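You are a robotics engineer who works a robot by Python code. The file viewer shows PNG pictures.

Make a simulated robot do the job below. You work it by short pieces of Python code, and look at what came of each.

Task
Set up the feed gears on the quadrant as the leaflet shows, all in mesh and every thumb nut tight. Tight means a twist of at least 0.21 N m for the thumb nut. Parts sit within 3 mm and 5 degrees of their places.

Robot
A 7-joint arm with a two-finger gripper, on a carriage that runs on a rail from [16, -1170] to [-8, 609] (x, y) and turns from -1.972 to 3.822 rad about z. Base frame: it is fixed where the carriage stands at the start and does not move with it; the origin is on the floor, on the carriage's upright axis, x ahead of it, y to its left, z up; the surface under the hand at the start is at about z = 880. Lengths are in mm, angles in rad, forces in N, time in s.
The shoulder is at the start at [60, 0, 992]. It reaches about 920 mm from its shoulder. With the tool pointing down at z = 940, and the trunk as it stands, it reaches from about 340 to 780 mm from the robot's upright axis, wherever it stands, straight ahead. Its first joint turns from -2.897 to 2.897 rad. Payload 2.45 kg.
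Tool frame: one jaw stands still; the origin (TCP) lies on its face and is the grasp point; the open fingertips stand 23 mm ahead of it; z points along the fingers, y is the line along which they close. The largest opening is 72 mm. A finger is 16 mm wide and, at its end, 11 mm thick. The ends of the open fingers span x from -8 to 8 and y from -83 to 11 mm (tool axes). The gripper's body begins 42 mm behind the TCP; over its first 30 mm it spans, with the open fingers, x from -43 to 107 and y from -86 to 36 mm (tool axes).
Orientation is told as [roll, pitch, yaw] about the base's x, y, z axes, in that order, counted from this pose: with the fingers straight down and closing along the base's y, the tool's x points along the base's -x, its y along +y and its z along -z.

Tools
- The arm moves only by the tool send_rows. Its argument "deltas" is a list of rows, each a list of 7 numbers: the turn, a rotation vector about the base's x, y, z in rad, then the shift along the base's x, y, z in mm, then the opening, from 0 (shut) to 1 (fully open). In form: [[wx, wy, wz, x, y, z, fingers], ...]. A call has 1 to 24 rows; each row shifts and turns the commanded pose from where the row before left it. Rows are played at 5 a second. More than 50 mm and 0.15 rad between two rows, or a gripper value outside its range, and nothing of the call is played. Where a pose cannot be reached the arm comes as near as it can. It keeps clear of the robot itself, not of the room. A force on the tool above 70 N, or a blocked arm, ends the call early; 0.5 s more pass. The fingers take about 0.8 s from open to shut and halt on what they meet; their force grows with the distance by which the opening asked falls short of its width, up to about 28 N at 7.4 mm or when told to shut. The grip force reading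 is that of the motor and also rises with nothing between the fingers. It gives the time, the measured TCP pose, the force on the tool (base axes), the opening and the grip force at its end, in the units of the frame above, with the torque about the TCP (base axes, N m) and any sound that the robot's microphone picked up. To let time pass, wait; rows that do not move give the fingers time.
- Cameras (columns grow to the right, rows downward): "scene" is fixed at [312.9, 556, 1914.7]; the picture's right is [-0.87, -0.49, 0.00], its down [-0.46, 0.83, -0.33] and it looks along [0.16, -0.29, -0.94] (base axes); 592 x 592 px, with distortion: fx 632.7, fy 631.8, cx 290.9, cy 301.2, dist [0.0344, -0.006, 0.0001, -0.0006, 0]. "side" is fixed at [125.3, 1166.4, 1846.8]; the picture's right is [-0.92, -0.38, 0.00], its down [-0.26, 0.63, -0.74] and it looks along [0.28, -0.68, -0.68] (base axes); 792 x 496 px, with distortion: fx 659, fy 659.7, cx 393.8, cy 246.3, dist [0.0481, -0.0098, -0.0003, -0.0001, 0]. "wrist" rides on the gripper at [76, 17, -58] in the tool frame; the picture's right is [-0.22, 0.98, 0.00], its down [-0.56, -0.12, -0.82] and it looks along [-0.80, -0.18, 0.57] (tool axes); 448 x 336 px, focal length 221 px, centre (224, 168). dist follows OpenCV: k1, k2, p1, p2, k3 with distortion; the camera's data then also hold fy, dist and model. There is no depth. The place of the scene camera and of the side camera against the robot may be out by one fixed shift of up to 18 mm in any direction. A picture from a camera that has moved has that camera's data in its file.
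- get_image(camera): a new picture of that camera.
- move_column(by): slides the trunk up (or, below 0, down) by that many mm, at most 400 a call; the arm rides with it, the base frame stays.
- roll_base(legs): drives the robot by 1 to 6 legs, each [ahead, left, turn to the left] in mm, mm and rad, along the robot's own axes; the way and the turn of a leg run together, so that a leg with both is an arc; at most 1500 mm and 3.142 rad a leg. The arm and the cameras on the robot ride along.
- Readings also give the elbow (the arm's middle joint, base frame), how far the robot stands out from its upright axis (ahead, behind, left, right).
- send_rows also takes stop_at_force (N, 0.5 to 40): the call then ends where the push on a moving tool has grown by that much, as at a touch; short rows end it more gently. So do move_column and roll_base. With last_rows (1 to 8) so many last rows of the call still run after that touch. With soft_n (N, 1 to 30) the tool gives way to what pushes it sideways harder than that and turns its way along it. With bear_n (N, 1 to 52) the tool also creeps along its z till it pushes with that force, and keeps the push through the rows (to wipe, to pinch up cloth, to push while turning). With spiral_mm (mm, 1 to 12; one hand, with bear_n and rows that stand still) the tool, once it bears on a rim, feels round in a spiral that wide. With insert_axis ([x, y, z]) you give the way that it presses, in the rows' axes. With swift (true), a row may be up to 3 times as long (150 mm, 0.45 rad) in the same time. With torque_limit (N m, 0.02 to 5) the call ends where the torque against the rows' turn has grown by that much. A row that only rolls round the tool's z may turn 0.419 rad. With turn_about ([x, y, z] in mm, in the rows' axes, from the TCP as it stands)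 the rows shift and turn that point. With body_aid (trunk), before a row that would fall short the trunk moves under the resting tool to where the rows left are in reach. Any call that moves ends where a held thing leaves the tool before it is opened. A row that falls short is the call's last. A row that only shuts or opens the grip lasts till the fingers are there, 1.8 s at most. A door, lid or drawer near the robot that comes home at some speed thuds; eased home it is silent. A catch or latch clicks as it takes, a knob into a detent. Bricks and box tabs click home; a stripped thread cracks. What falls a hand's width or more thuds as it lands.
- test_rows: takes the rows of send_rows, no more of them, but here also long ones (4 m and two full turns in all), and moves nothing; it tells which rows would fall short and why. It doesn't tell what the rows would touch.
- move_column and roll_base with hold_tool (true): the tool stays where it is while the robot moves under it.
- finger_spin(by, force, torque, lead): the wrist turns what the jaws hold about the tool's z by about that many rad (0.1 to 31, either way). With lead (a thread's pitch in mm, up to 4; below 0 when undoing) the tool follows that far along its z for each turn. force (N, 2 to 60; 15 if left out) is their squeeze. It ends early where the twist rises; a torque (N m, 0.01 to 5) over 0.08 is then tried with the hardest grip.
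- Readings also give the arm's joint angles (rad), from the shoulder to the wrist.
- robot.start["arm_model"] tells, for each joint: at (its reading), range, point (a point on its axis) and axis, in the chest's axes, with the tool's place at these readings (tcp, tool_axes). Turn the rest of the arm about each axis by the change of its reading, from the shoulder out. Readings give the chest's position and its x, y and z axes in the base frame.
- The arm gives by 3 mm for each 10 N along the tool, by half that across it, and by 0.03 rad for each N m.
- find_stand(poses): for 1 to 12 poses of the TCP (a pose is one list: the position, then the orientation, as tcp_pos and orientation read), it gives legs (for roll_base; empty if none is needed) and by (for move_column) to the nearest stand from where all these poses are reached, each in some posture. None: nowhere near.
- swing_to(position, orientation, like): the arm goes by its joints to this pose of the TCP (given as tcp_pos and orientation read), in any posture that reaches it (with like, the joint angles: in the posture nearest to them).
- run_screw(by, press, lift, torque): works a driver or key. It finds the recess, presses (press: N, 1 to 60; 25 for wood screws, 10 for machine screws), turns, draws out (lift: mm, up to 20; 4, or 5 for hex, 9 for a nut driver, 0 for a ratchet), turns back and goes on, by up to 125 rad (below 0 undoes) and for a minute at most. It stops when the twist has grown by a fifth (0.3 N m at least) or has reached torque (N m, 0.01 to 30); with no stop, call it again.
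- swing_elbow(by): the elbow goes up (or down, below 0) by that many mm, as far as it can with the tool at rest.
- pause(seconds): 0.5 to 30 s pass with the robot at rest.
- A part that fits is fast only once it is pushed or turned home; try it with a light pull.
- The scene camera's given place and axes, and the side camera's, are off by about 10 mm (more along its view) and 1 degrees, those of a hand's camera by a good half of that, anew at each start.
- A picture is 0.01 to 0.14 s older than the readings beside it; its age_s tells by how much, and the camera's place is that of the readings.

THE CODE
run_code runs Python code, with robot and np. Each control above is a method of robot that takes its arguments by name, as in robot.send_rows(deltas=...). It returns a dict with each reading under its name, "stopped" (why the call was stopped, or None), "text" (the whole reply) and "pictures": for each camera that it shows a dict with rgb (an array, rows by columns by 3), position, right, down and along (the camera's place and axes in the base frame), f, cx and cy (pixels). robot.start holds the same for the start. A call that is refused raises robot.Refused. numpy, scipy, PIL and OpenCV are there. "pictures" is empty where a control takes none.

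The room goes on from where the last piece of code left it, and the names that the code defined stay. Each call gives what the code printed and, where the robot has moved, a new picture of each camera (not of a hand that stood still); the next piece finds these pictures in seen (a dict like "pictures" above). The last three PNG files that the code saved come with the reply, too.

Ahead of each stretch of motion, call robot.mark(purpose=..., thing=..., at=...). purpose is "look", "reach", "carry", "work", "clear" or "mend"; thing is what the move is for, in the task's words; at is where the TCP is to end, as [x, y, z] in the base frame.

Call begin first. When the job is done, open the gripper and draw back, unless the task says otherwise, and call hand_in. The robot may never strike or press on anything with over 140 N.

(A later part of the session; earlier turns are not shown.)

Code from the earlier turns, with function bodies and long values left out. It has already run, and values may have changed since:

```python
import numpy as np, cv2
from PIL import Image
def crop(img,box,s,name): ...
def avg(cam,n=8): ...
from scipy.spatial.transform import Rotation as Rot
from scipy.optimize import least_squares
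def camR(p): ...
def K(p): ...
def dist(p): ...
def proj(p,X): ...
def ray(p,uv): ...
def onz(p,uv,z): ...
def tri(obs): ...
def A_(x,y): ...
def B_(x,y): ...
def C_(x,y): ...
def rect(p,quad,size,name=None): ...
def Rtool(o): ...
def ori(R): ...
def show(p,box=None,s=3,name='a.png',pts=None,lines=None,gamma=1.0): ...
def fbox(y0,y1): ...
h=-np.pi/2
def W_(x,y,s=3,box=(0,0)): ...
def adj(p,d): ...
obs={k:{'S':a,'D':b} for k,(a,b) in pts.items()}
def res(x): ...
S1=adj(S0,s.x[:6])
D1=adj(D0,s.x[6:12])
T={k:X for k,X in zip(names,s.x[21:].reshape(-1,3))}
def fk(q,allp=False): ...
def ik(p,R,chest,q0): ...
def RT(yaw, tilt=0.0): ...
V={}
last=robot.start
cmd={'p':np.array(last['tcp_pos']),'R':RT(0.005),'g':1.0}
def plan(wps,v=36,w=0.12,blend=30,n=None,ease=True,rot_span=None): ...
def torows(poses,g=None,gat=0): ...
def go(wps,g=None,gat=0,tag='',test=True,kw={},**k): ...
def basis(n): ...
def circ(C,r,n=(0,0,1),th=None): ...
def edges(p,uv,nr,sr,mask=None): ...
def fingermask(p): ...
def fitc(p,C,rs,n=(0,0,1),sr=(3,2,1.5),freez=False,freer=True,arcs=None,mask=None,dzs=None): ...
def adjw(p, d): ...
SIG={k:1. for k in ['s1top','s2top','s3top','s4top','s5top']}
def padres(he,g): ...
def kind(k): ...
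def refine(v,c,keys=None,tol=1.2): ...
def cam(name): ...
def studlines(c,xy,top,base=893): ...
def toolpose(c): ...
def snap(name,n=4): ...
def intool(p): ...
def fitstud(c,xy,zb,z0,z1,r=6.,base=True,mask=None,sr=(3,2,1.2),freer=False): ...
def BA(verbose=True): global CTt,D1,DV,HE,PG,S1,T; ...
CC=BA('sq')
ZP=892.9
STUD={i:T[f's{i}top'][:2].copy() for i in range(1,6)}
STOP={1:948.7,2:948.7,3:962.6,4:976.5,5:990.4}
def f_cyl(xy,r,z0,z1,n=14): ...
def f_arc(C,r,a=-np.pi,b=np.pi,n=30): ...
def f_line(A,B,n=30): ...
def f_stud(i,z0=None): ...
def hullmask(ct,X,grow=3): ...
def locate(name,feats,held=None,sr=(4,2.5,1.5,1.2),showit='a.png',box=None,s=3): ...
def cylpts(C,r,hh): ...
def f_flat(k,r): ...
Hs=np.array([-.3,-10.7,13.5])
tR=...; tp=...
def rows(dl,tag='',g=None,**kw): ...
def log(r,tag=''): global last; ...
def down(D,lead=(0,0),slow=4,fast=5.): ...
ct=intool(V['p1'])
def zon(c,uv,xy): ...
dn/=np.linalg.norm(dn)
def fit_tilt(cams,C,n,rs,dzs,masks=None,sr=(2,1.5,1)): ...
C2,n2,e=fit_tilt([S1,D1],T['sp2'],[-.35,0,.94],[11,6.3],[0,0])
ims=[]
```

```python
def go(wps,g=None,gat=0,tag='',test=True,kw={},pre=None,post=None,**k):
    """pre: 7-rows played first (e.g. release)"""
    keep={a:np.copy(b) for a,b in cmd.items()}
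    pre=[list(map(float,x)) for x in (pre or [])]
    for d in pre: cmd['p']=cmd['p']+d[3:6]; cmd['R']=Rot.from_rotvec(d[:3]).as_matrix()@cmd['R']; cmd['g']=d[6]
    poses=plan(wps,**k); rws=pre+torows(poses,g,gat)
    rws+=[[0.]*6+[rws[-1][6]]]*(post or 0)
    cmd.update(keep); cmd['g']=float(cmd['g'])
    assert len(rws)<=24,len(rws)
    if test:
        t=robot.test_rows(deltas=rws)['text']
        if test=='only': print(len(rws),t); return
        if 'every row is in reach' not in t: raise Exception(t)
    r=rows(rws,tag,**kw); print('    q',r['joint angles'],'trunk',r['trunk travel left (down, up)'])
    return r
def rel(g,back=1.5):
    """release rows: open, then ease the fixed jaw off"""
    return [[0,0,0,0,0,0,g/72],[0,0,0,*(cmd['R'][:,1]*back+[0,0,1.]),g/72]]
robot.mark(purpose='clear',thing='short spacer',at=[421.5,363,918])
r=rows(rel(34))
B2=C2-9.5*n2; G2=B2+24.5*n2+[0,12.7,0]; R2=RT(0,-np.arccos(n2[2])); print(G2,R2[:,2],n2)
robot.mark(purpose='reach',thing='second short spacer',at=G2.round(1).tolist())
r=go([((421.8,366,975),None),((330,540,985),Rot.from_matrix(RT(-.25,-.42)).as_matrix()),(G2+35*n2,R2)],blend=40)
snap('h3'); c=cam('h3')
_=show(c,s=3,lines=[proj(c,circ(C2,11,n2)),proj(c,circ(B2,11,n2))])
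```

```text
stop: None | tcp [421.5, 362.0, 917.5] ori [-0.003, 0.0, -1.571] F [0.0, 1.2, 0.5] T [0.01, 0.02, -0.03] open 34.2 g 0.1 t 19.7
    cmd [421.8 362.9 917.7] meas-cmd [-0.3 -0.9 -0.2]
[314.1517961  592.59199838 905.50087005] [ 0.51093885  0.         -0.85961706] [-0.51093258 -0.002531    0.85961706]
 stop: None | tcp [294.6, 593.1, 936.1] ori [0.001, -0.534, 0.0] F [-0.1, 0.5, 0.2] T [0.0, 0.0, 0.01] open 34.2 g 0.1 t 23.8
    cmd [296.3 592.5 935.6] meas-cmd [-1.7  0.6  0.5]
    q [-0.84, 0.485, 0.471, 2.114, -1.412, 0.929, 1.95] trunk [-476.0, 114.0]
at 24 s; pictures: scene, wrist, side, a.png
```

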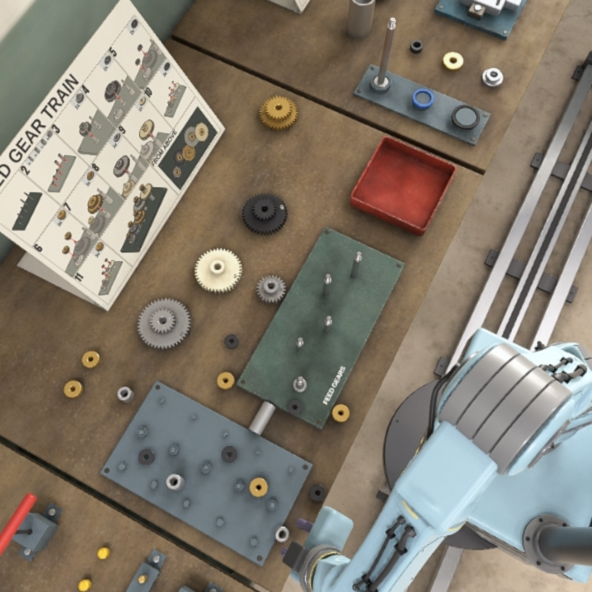

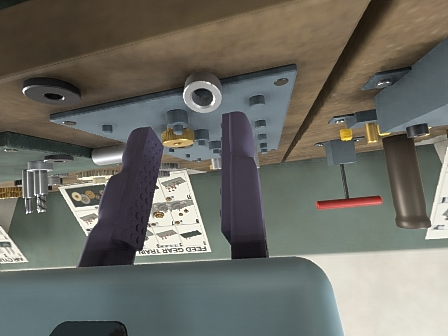

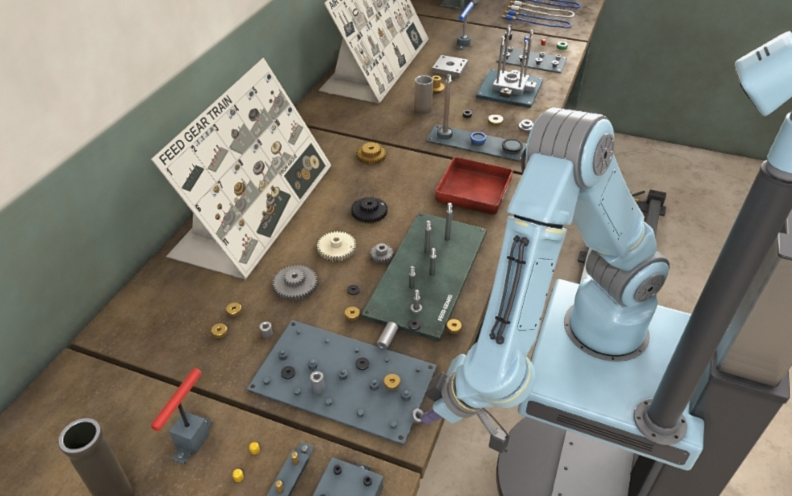

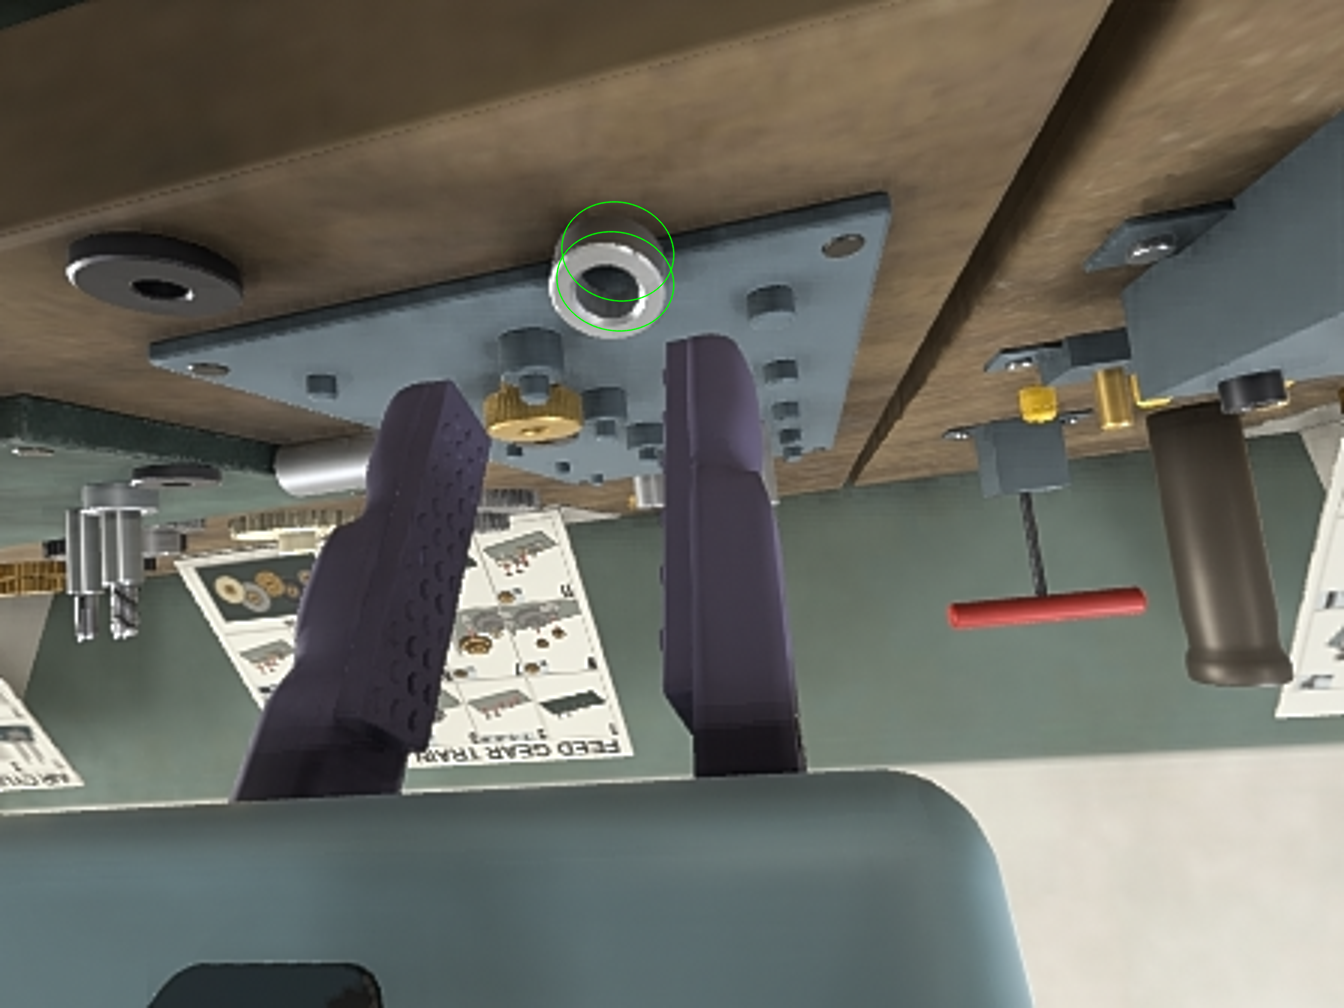

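```python
c=cam('h3')
for k,u in dict(b3=(843,246),b2=(208,370),wE=(158,287),nutE=(534,431),q2=(33,451),wB=(177,482)).items(): obs[k]['h3']=W_(*u)
print(refine('h3',c,keys=['b3','wE'],tol=1.5))
for k in ('b2','nutE','q2','wB'): SIG[(k,'h3')]=.5
Cw,nw,e=fit_tilt([c],onz(c,W_(610,289),C2[2]),n2,[10.7,6.2],[-.3,-.5],sr=(2.5,1.5,1)); print(Cw,nw,e)
obs['sp2']={'S':proj(S1,C2)[0],'D':proj(D1,C2)[0],'h3':proj(c,Cw)[0]}
CC=BA('sbw')
c=CC['h3'];tp,tR=toolpose(c)
Cw,nw,e=fit_tilt([c,S1,D1],T['sp2'],n2,[10.8,6.2],[-.3,-.5],sr=(1.5,1,1)); print(Cw,nw,e,np.degrees(np.arccos(nw[2])),'in tool',tR.T@(Cw-tp),tR.T@nw)
_=show(c,box=(170,55,240,125),s=12,lines=[proj(c,circ(Cw,10.8,nw)),proj(c,circ(Cw-9.5*nw,11,nw))],gamma=.7)
```

```text
{'b3': (array([0.07, 0.13]), array([4.5]), 0.32), 'wE': (array([0.59, 0.99]), array([12.9,  4.3]), 0.25)}
[320.21442936 578.51012114 894.948     ] [-0.49815137  0.00548207  0.86707275] 0.19403773199277136
cost 51.29773761937695 n 397 HE [-1.799  -1.6754  3.608   0.0041  0.0035 -0.0017] sd [0.2379 0.4011 0.6076 0.0013 0.002  0.0014] pad [  7.35 -31.79   0.86  22.63] cam in tool [ 73.69  16.28 -55.6 ]
c1 [ 0.4882 -1.0416 -0.5792  0.0015  0.0003  0.0008] vis-read [-0.96  0.25  0.53] [ 0.0001 -0.0009 -0.0007] vis-cmd [-1.56  1.65  1.93]
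h1 [ 0.1894 -0.4783 -0.4416  0.     -0.0005 -0.0011] vis-read [-0.13 -0.42 -0.18] [-0.0007 -0.0006 -0.0014] vis-cmd [-0.13 -0.12  1.72]
h2 [ 0.116  -1.2516  0.7181 -0.0001  0.0001  0.0005] vis-read [-0.82  0.21 -0.41] [-0.0009 -0.0007 -0.0018] vis-cmd [-0.82 -0.79 -0.51]
h3 [-0.5899  1.2794 -0.3683 -0.0003 -0.0002  0.0002] vis-read [-0.06 -0.7  -0.29] [ 0.0015 -0.0016 -0.0009] vis-cmd [-1.73 -0.11  0.22]
roll [-1.1368  1.0827  0.384  -0.0005  0.0001  0.0006] vis-read [-1.1   1.57  0.85] [-0.0009 -0.0001 -0.0003] vis-cmd 
start [ 0.5598  0.4071  0.2456 -0.0004 -0.0005 -0.0003] vis-read [ 0.59  0.16 -0.45] [-0.      0.0005  0.0009] vis-cmd 
wA [549.  349.6 884.7] {'S': 0.2, 'D': 0.1, 'roll': 0.2, 'h1': 0.3, 'c1': 0.1}
wB [398.4 398.9 898.2] {'S': 0.1, 'D': 0.2, 'h1': 0.0, 'h3': 0.4}
wC [454.9 514.8 891.6] {'S': 0.1, 'D': 0.1}
wD [569.5 581.1 890.6] {'S': 0.0, 'D': 0.0}
wE [303.4 499.  884.8] {'S': 0.2, 'D': 0.1, 'h3': 0.1}
sp3 [653.3 513.4 904.1] {'S': 0.1, 'D': 0.0, 'roll': 0.1}
sp4 [504.7 591.8 923.2] {'S': 0.2, 'D': 0.2}
sp1 [393.5 423.4 888.6] {'S': 0.1, 'D': 0.1, 'h1': 0.0, 'h2': 0.0}
sp2 [322.3 579.2 893.5] {'S': 0.0, 'D': 0.0, 'h3': 0.0}
b1 [616.4 477.5 886.2] {'S': 0.1, 'D': 0.1, 'roll': 0.0}
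b2 [339.  473.4 886.2] {'S': 0.1, 'D': 0.3, 'h2': 0.0, 'h3': 0.3}
b3 [336.7 625.2 886.2] {'S': 0.1, 'D': 0.1, 'h3': 0.0}
b4 [614.2 628.8 886.2] {'S': 0.1, 'D': 0.1}
s1top [408.  363.  949.4] {'S': 0.5, 'D': 0.4, 'c1': 0.1}
s2top [439.  307.4 949.3] {'S': 0.3, 'D': 0.3, 'roll': 0.6, 'h1': 0.3, 'c1': 0.1}
s3top [413.9 257.1 962.7] {'S': 0.3, 'D': 0.3, 'roll': 0.1}
s4top [446.1 198.2 977. ] {'S': 0.5, 'D': 0.3, 'roll': 0.6, 'h1': 0.6, 'c1': 0.3}
s5top [418.9 144.5 990.2] {'S': 0.3, 'D': 0.2, 'roll': 0.4}
scr [ 588.2 -215.6  886.7] {'S': 0.1, 'start': 0.1, 'roll': 0.2}
s1b [408.  363.  893.6] {'c1': 0.1}
s2b [439.  307.4 893.7] {'c1': 0.1, 'h1': 0.1, 'h2': 0.0}
s4b [446.1 198.2 893.7] {'c1': 0.1, 'h1': 0.0, 'roll': 0.5}
s5b [418.9 144.5 893.7] {'roll': 0.0}
[322.08516353 579.20714676 893.54035222] [-0.51405727  0.01826926  0.85756128] 0.14210304386139663 30.956143051037284 in tool [ -2.13394747 -13.27717065  50.38571164] [ 0.00444016  0.02007512 -0.99978861]
at 24 s; pictures: a.png
```

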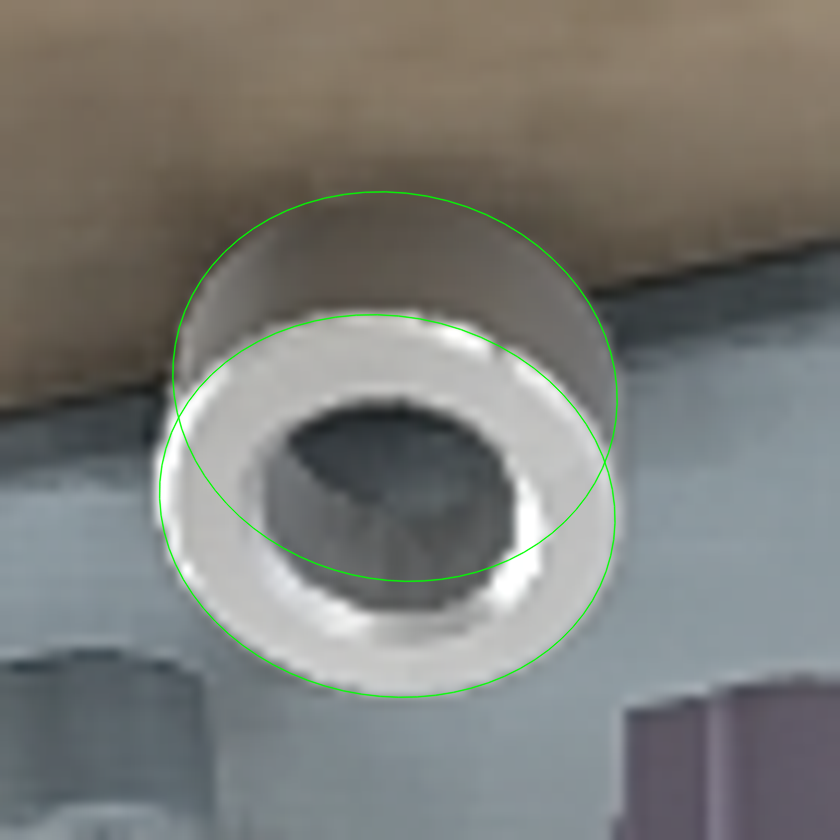

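```python
ZP=T['s1b'][2]; STUD={i:T[f's{i}top'][:2].copy() for i in range(1,6)}; STOP={i:ZP+hh for i,hh in zip(range(1,6),(55.6,55.6,69.6,83.6,97.6))}
def trows(ds): return [cmd['R']@np.array(d,float) for d in ds]
r=rows(trows([(-1.4,-.9,5)]+[(0,0,5)]*5+[(0,0,3),(0,0,1.5),(0,0,.7)]),stop_at_force=3)
ct=intool(snap('t2'))
C,n,e=fit_tilt([ct],[0,-12.3,14.8],[0,0,1],[10.8,6.2],[.3,.5],masks=[fingermask(ct)],sr=(4,2,1.5,1));print(C,n,e)
_=show(ct,box=(130,70,270,200),s=7,lines=[proj(ct,circ(C,10.8,n)),proj(ct,circ(C+9.5*n,11,n))],gamma=.7)
```

```text
stop: None | tcp [317.2, 592.4, 904.6] ori [0.001, -0.534, 0.0] F [0.2, 0.2, 0.5] T [-0.01, 0.01, 0.03] open 34.2 g 0.0 t 26.0
    cmd [315.5 591.6 906. ] meas-cmd [ 1.7  0.8 -1.4]
[  0.1405104  -13.09041643  13.81974322] [-0.00421173  0.0059943   0.99997316] 0.2047719287318
at 26 s; pictures: scene, wrist, side, a.png
```

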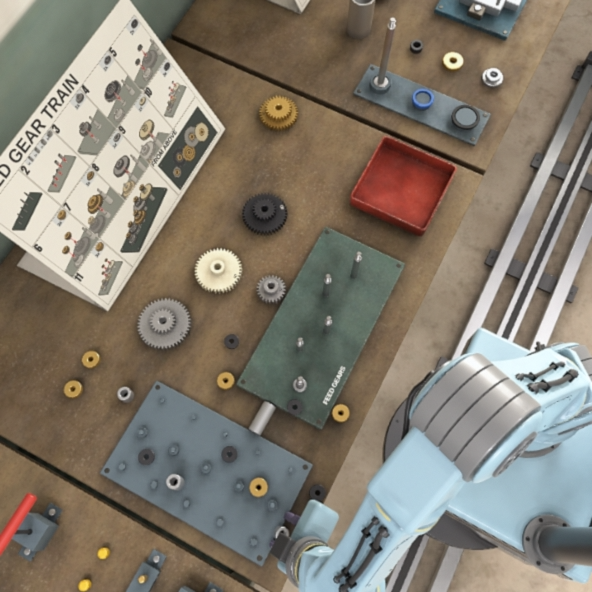

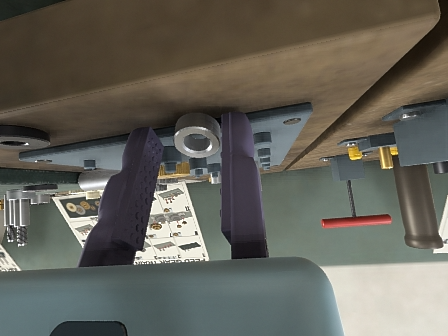

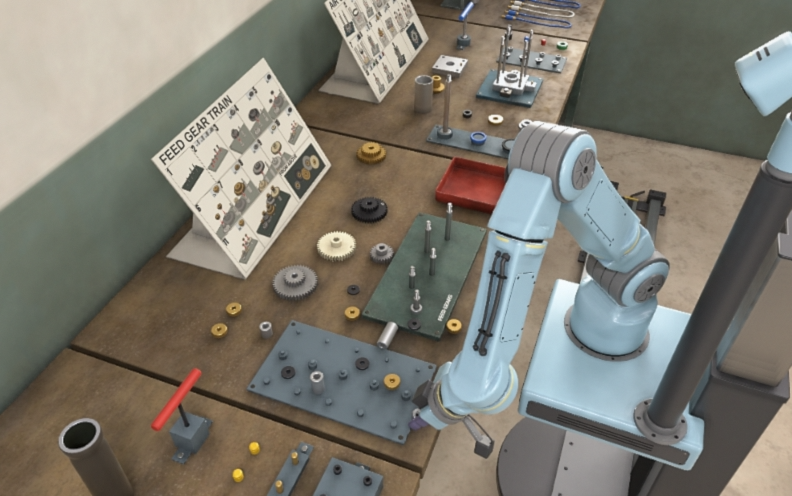

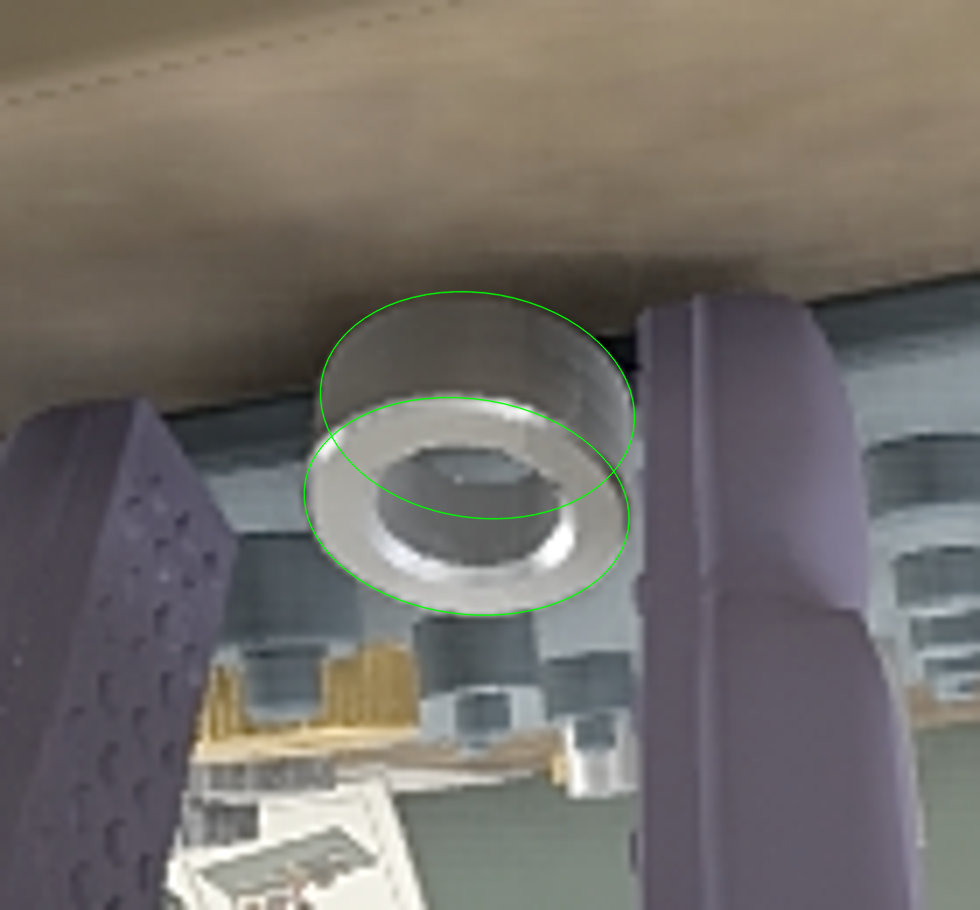

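```python
r=rows(trows([(0,-1.6,0),(0,0,0)]),g=0)
assert 19<r['opening']<22.5
def inhand(name,C0,rs,dzs,hh=9.5,rb=11,sr=(3,2,1.5,1),showit='b.png'):
    ct=intool(V[name]);C,n,e=fit_tilt([ct],C0,[0,0,1],rs,dzs,masks=[fingermask(ct)],sr=sr);print('in hand',C.round(2),n.round(3),round(e,2))
    if showit: show(ct,box=(130,70,270,200),s=6,lines=[proj(ct,circ(C,rs[0],n)),proj(ct,circ(C+hh*n,rb,n))],gamma=.7,name=showit)
    return C,n
snap('g2'); Hs,nh=inhand('g2',[0,-10.7,13.8],[10.8,6.2],[.3,.5],showit=None)
tgt=np.r_[STUD[2]-(RT(h)@Hs)[:2]+[1.2,0],STOP[2]+27]
robot.mark(purpose='carry',thing='second short spacer',at=[tgt[0],tgt[1],917])
r=go([(cmd['p']+[-12,-3,60],None),(tgt+[-5,15,30],RT(h)),(tgt,None)],blend=30)
snap('c3'); Hs,nh=inhand('c3',Hs,[10.8,6.2],[.3,.5])
c,tp,tR=locate('c3',f_stud(2)+f_stud(3)+f_stud(4)+f_stud(5)+[f_flat('gsmall',5.9),f_flat('gblack',5.9),f_flat('q3',4.1)],held=cylpts(Hs,11,9.5))
print((tp+tR@(Hs+9.5*nh))[:2]-STUD[2])
```

```text
stop: None | tcp [314.8, 590.0, 907.7] ori [0.001, -0.534, 0.0] F [-0.4, 0.9, -0.1] T [0.0, 0.02, 0.01] open 21.7 g 15.4 t 26.5
    cmd [315.5 590.  906. ] meas-cmd [-0.7 -0.   1.7]
in hand [  0.06 -11.1   15.  ] [-0.004  0.005  1.   ] 0.15
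 stop: None | tcp [452.7, 306.2, 976.2] ori [0.002, 0.001, -1.57] F [1.0, 1.0, 0.2] T [-0.05, 0.0, -0.02] open 20.6 g 28.3 t 30.7
    cmd [451.3 307.4 976.2] meas-cmd [ 1.4 -1.2 -0. ]
    q [0.005, 0.325, 0.321, 2.077, -0.382, 0.885, 1.754] trunk [-476.0, 114.0]
in hand [  0.55 -10.58  14.47] [ 0.002 -0.007  1.   ] 0.17
c3 tool [452.14 306.73 974.79] sd [0.18 0.17 0.27] vis-read [-0.56  0.53 -1.41] vis-cmd [ 0.88 -0.63 -1.45] rot [-0.0005 -0.0041 -0.0017] n 173 med 0.23
[ 2.63565736 -0.1207257 ]
at 31 s; pictures: scene, wrist, side, b.png, a.png
```

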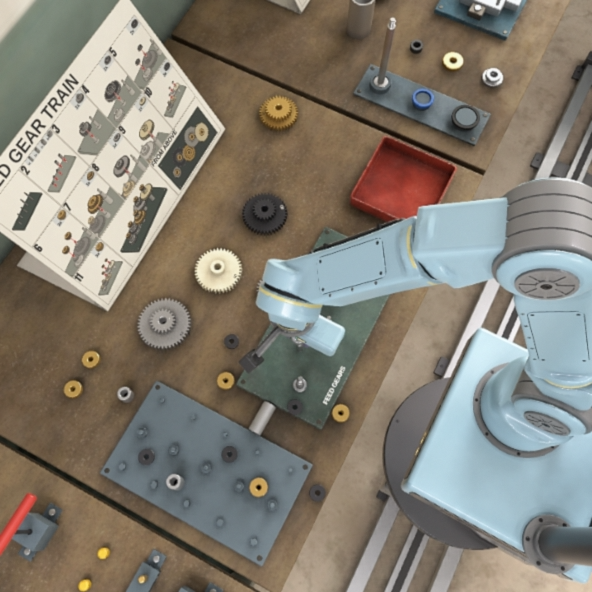

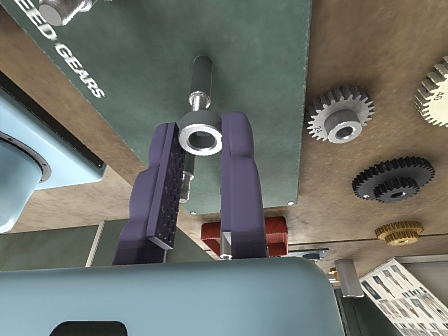

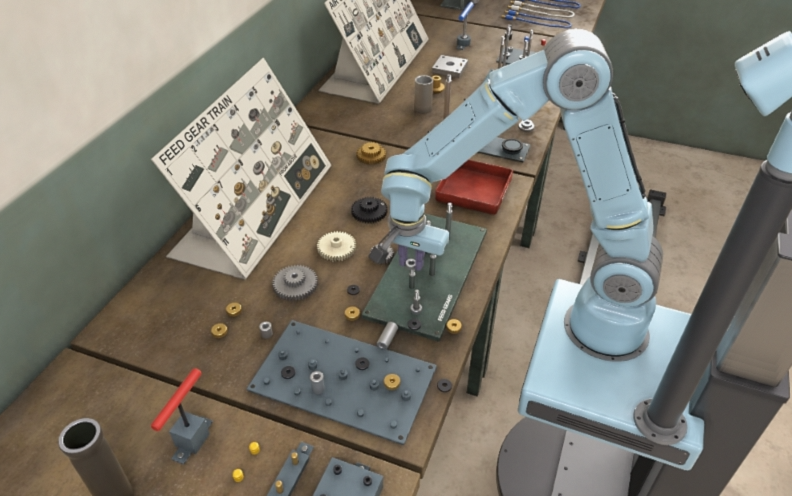

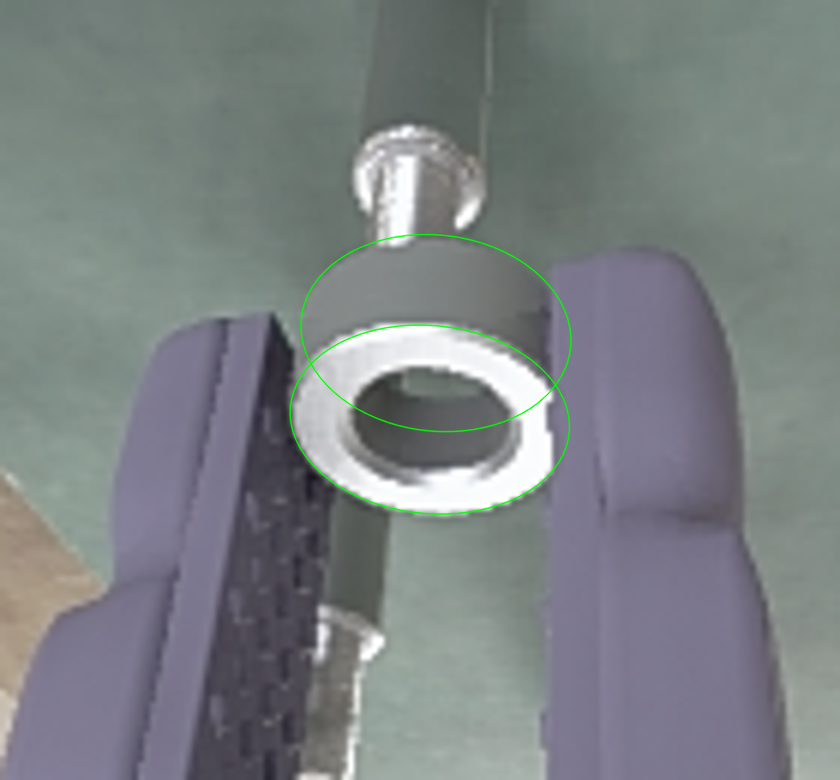

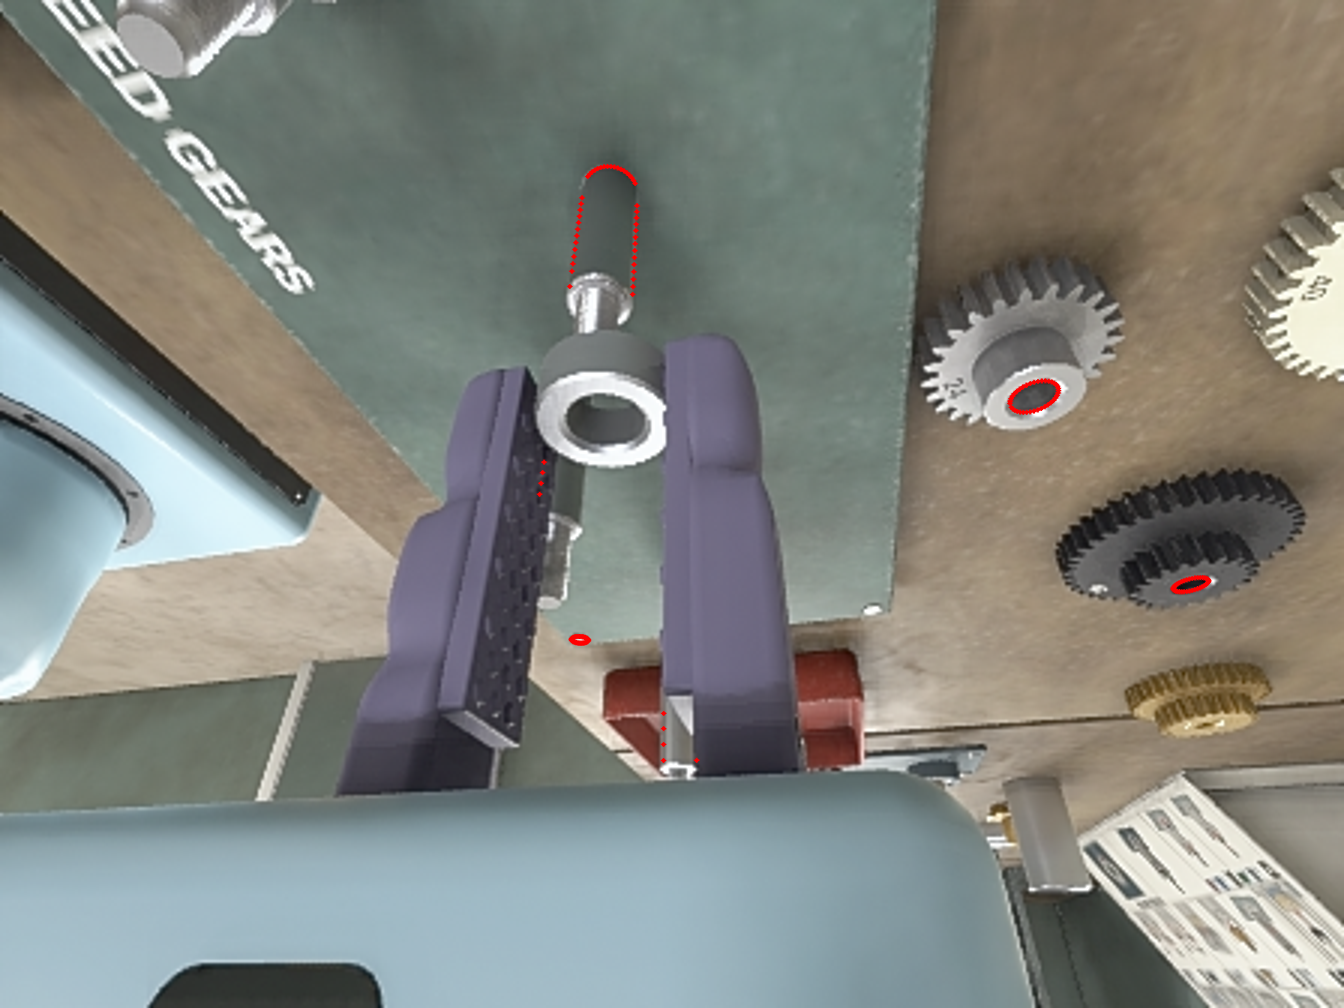

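```python
r=rows([(-2.3,0,0),(0,0,-3),(0,0,-5),(0,0,-5),(0,0,-3)],stop_at_force=5)
snap('c4')
c,tp,tR=locate('c4',f_stud(2)+[f_flat('gsmall',5.9),f_flat('gblack',5.9),f_flat('q3',4.1)],held=cylpts(Hs,11,9.5),showit=None)
off=(tp+tR@(Hs+9.5*nh))[:2]-STUD[2]; print(off)
if not r['stopped'] and np.linalg.norm(off)<2:
    D=tp[2]-(ZP+Hs[2]+9.5)+3
    r=rows(down(D,-off*.8,slow=6),stop_at_force=6)
    snap('p2'); _=show(V['p2'],box=(120,40,330,270),s=4,gamma=.8)
```

```text
stop: None | tcp [448.8, 307.5, 960.8] ori [0.002, -0.001, -1.569] F [-0.4, -0.3, 0.5] T [-0.01, -0.02, 0.0] open 20.6 g 27.6 t 32.1
    cmd [449.  307.4 960.2] meas-cmd [-0.2  0.1  0.6]
c4 tool [448.96 307.92 959.54] sd [0.18 0.19 0.26] vis-read [ 0.16  0.42 -1.26] vis-cmd [-0.    0.56 -0.7 ] rot [-0.0008 -0.0028 -0.001 ] n 155 med 0.21
[-0.58233196  1.05402717]
 stop: stopped in row 14: the force on the tool changed by as much as was asked; the commanded pose now lies on the r | tcp [450.4, 307.0, 919.3] ori [0.002, -0.001, -1.569] F [-0.1, 1.1, -0.1] T [0.02, 0.01, 0.05] open 20.6 g 27.7 t 35.6
    cmd [449.4 306.5 919.3] meas-cmd [1.  0.5 0. ]
at 36 s; pictures: scene, wrist, side, a.png
```

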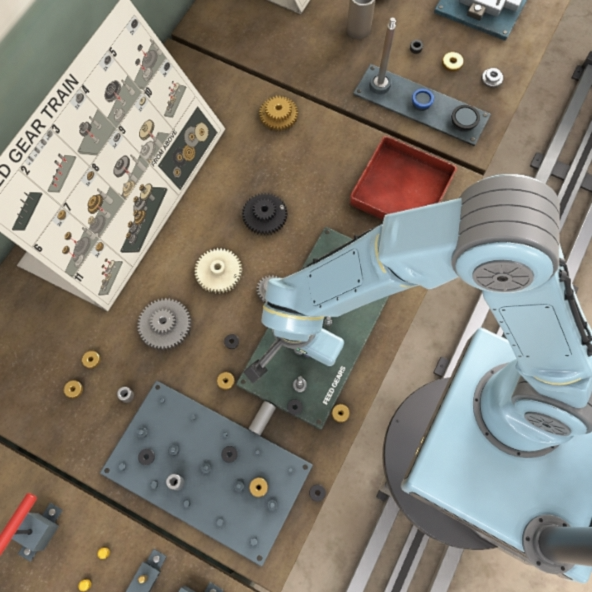

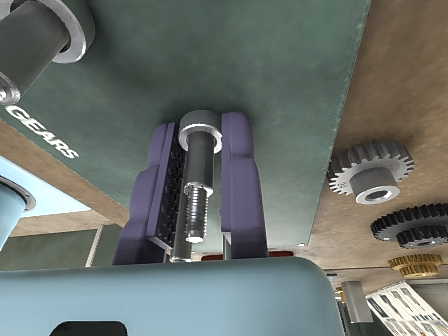

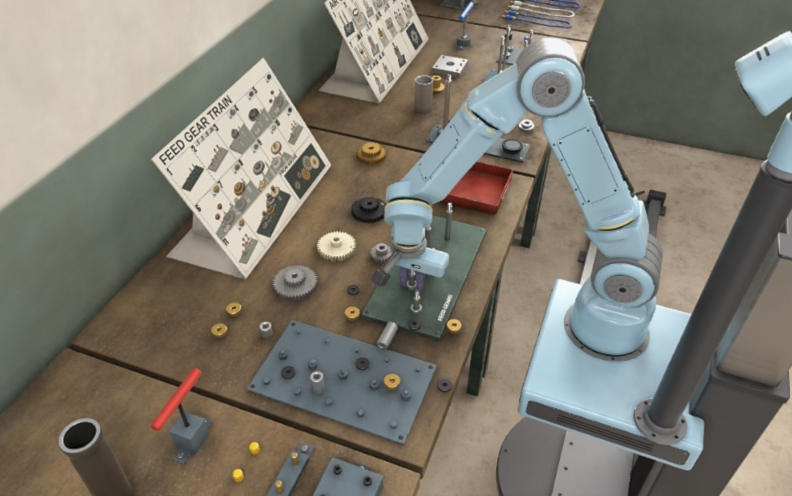

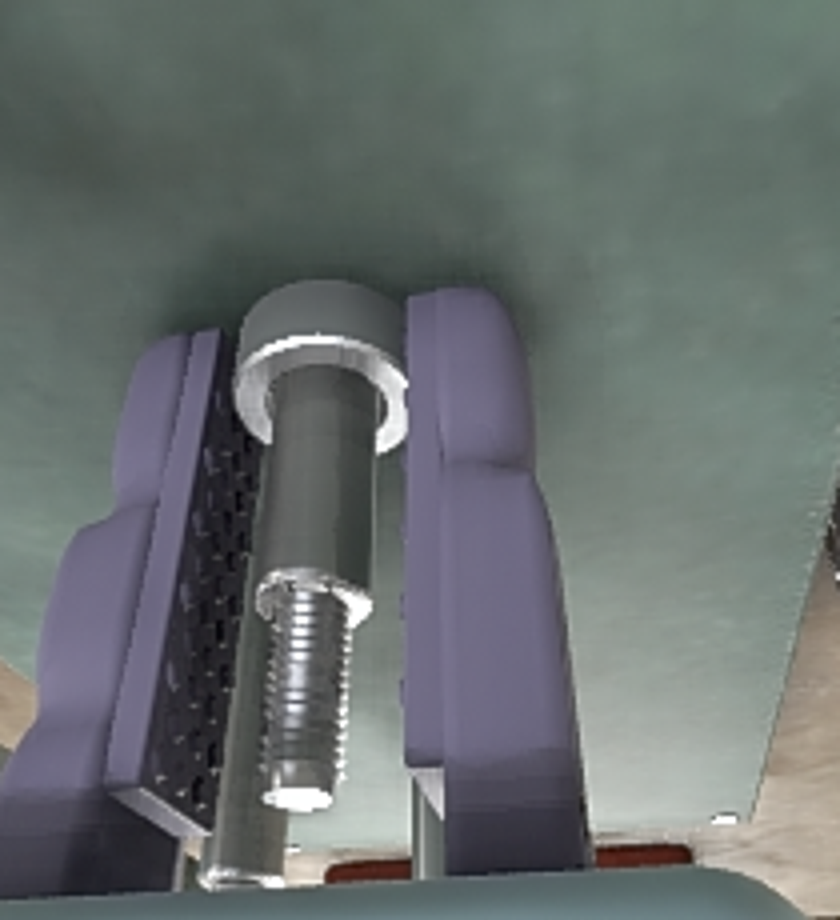

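```python
robot.mark(purpose='clear',thing='second short spacer',at=(cmd['p']+[1.5,0,1]).round(1).tolist())
r=rows(rel(34))
G=np.r_[T['sp3'][0]+13,T['sp3'][1],T['sp3'][2]+11.5]
robot.mark(purpose='reach',thing='medium spacer',at=G.round(1).tolist())
r=go([(np.r_[cmd['p'][:2],1003],None),(G+[-10,-10,75],None),(G+[0,0,30],None)],blend=28)
def rel_fit(name,k,rs,dzs,zt=None,showit='a.png',sr=(4,2.5,1.5,1),hh=None,arcs=None):
    """a level part seen from the hand: centre in tool frame and in base frame"""
    p=V[name];c=adjw(p,HE);tp,tR=toolpose(c)
    dz=((p['tcp']-tp)*.5); c=adj(c,np.r_[dz,0,0,0]);tp=tp+dz
    C,rr,e,E=fitc(c,T[k],rs,dzs=dzs,mask=fingermask(p),sr=sr,freer=False,arcs=arcs)
    Cf,_,ef,_=fitc(c,C,rs,dzs=dzs,mask=fingermask(p),sr=(1.2,),freer=False,freez=True,arcs=arcs)
    print(k,'base',C.round(2),'map',T[k].round(2),'tool',(tR.T@(C-tp)).round(2),'e',round(e,2),'| free z tool',(tR.T@(Cf-tp)).round(2),'tp-cmd',(tp-p['cp']).round(2))
    if showit:
        u=proj(c,C)[0].round(); show(c,box=(u[0]-60,max(u[1]-55,0),u[0]+60,u[1]+55),s=7,pts=E,name=showit,gamma=.8,lines=[proj(c,circ(C-[0,0,hh],rs[0]))] if hh else None)
    return C,tp,tR
snap('h4'); C,tp,tR=rel_fit('h4','sp3',[10.8,6.2],[-.3,-.5],hh=23.5)
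```

```text
stop: None | tcp [451.2, 305.6, 919.5] ori [0.002, -0.001, -1.569] F [-0.2, -0.1, -1.3] T [0.01, 0.02, 0.02] open 33.9 g 0.1 t 36.6
    cmd [450.9 306.5 920.3] meas-cmd [ 0.3 -0.9 -0.8]
 stop: None | tcp [666.1, 515.6, 945.1] ori [0.002, -0.001, -1.569] F [-0.3, 0.5, -0.3] T [0.02, 0.0, 0.0] open 33.9 g 0.1 t 39.7
    cmd [666.3 513.4 945.6] meas-cmd [-0.2  2.2 -0.5]
    q [-0.382, 1.018, 0.255, 0.838, -0.684, 1.555, 1.696] trunk [-476.0, 114.0]
sp3 base [652.75 513.91 904.15] map [653.31 513.35 904.15] tool [ -1.87 -12.46  40.19] e 0.12 | free z tool [ -3.08 -12.7   41.52] tp-cmd [-1.18  2.42 -1.29]
at 40 s; pictures: scene, wrist, side, a.png
```

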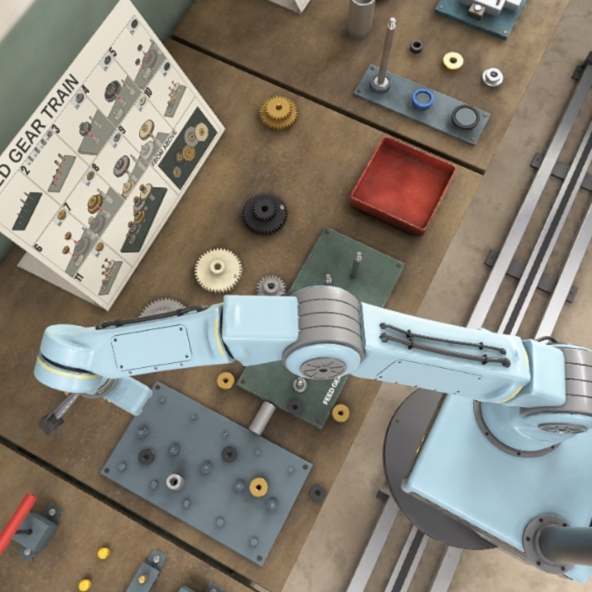

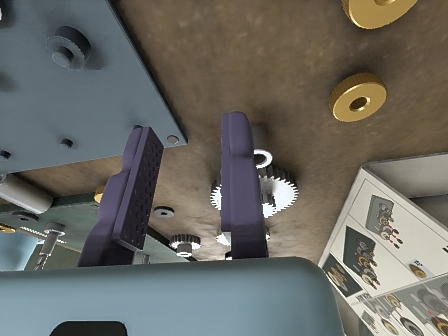

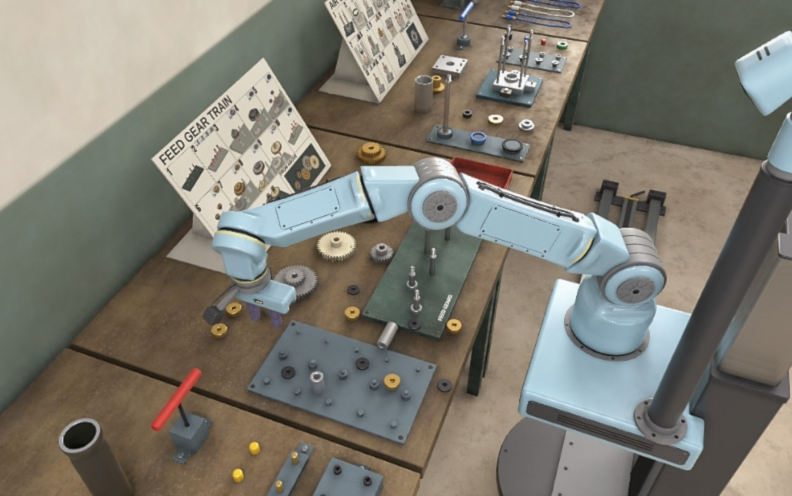

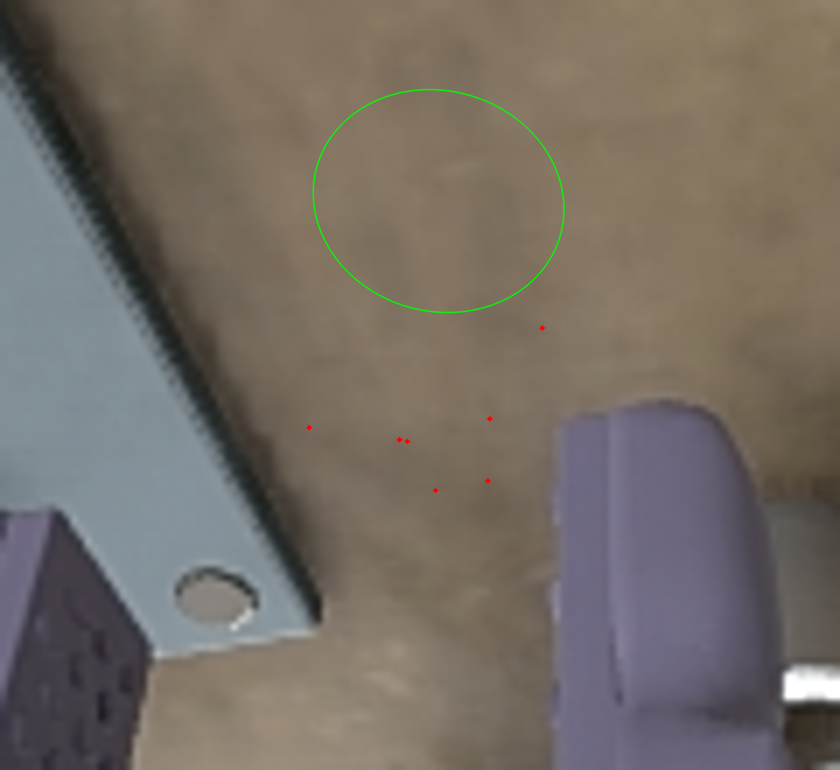

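```python
c=cam('h4'); print(last['text'])
Sn=avg('scene',4); Dn=avg('side',4)
def withimg(c,p): q=dict(c); q['rgb']=p['rgb']; q['f32']=p['f32']; return q
print(onz(c,(261,158),904.1))
_=show(c,box=(200,100,330,230),s=8,name='a.png',gamma=.8)
_=show(Dn,box=(180,220,360,400),s=6,name='b.png')
_=show(Sn,box=(20,270,240,450),s=5,name='c.png')
```

```text
clock: 39.7
tcp_pos: [666.1, 515.6, 945.1]
orientation: [0.002, -0.001, -1.569]
contact_force: [-0.3, 0.5, -0.3]
ft_torque: [0.02, 0.0, 0.0]
opening: 33.9
grasp_force: 0.1
joint angles: [-0.382, 1.018, 0.255, 0.838, -0.684, 1.555, 1.696]
elbow: [390.6, 346.6, 1176.2]
joints allow a turn about the tool's z of: [1.396, -4.887]
trunk travel left (down, up): [-476.0, 114.0]
robot x, y, heading: [-3.3, 198.8, 0.004]
stands out: [718.0, 228.0, 622.0, 1580.0]
chest position: [-2.8, 198.1, 992.0]
chest axes: [[1.0, 0.0055, 0.0], [-0.0055, 1.0, 0.0], [0.0, 0.0, 1.0]]
[679.62885933 464.3229045  904.1       ]
at 40 s; pictures: a.png, b.png, c.png
```

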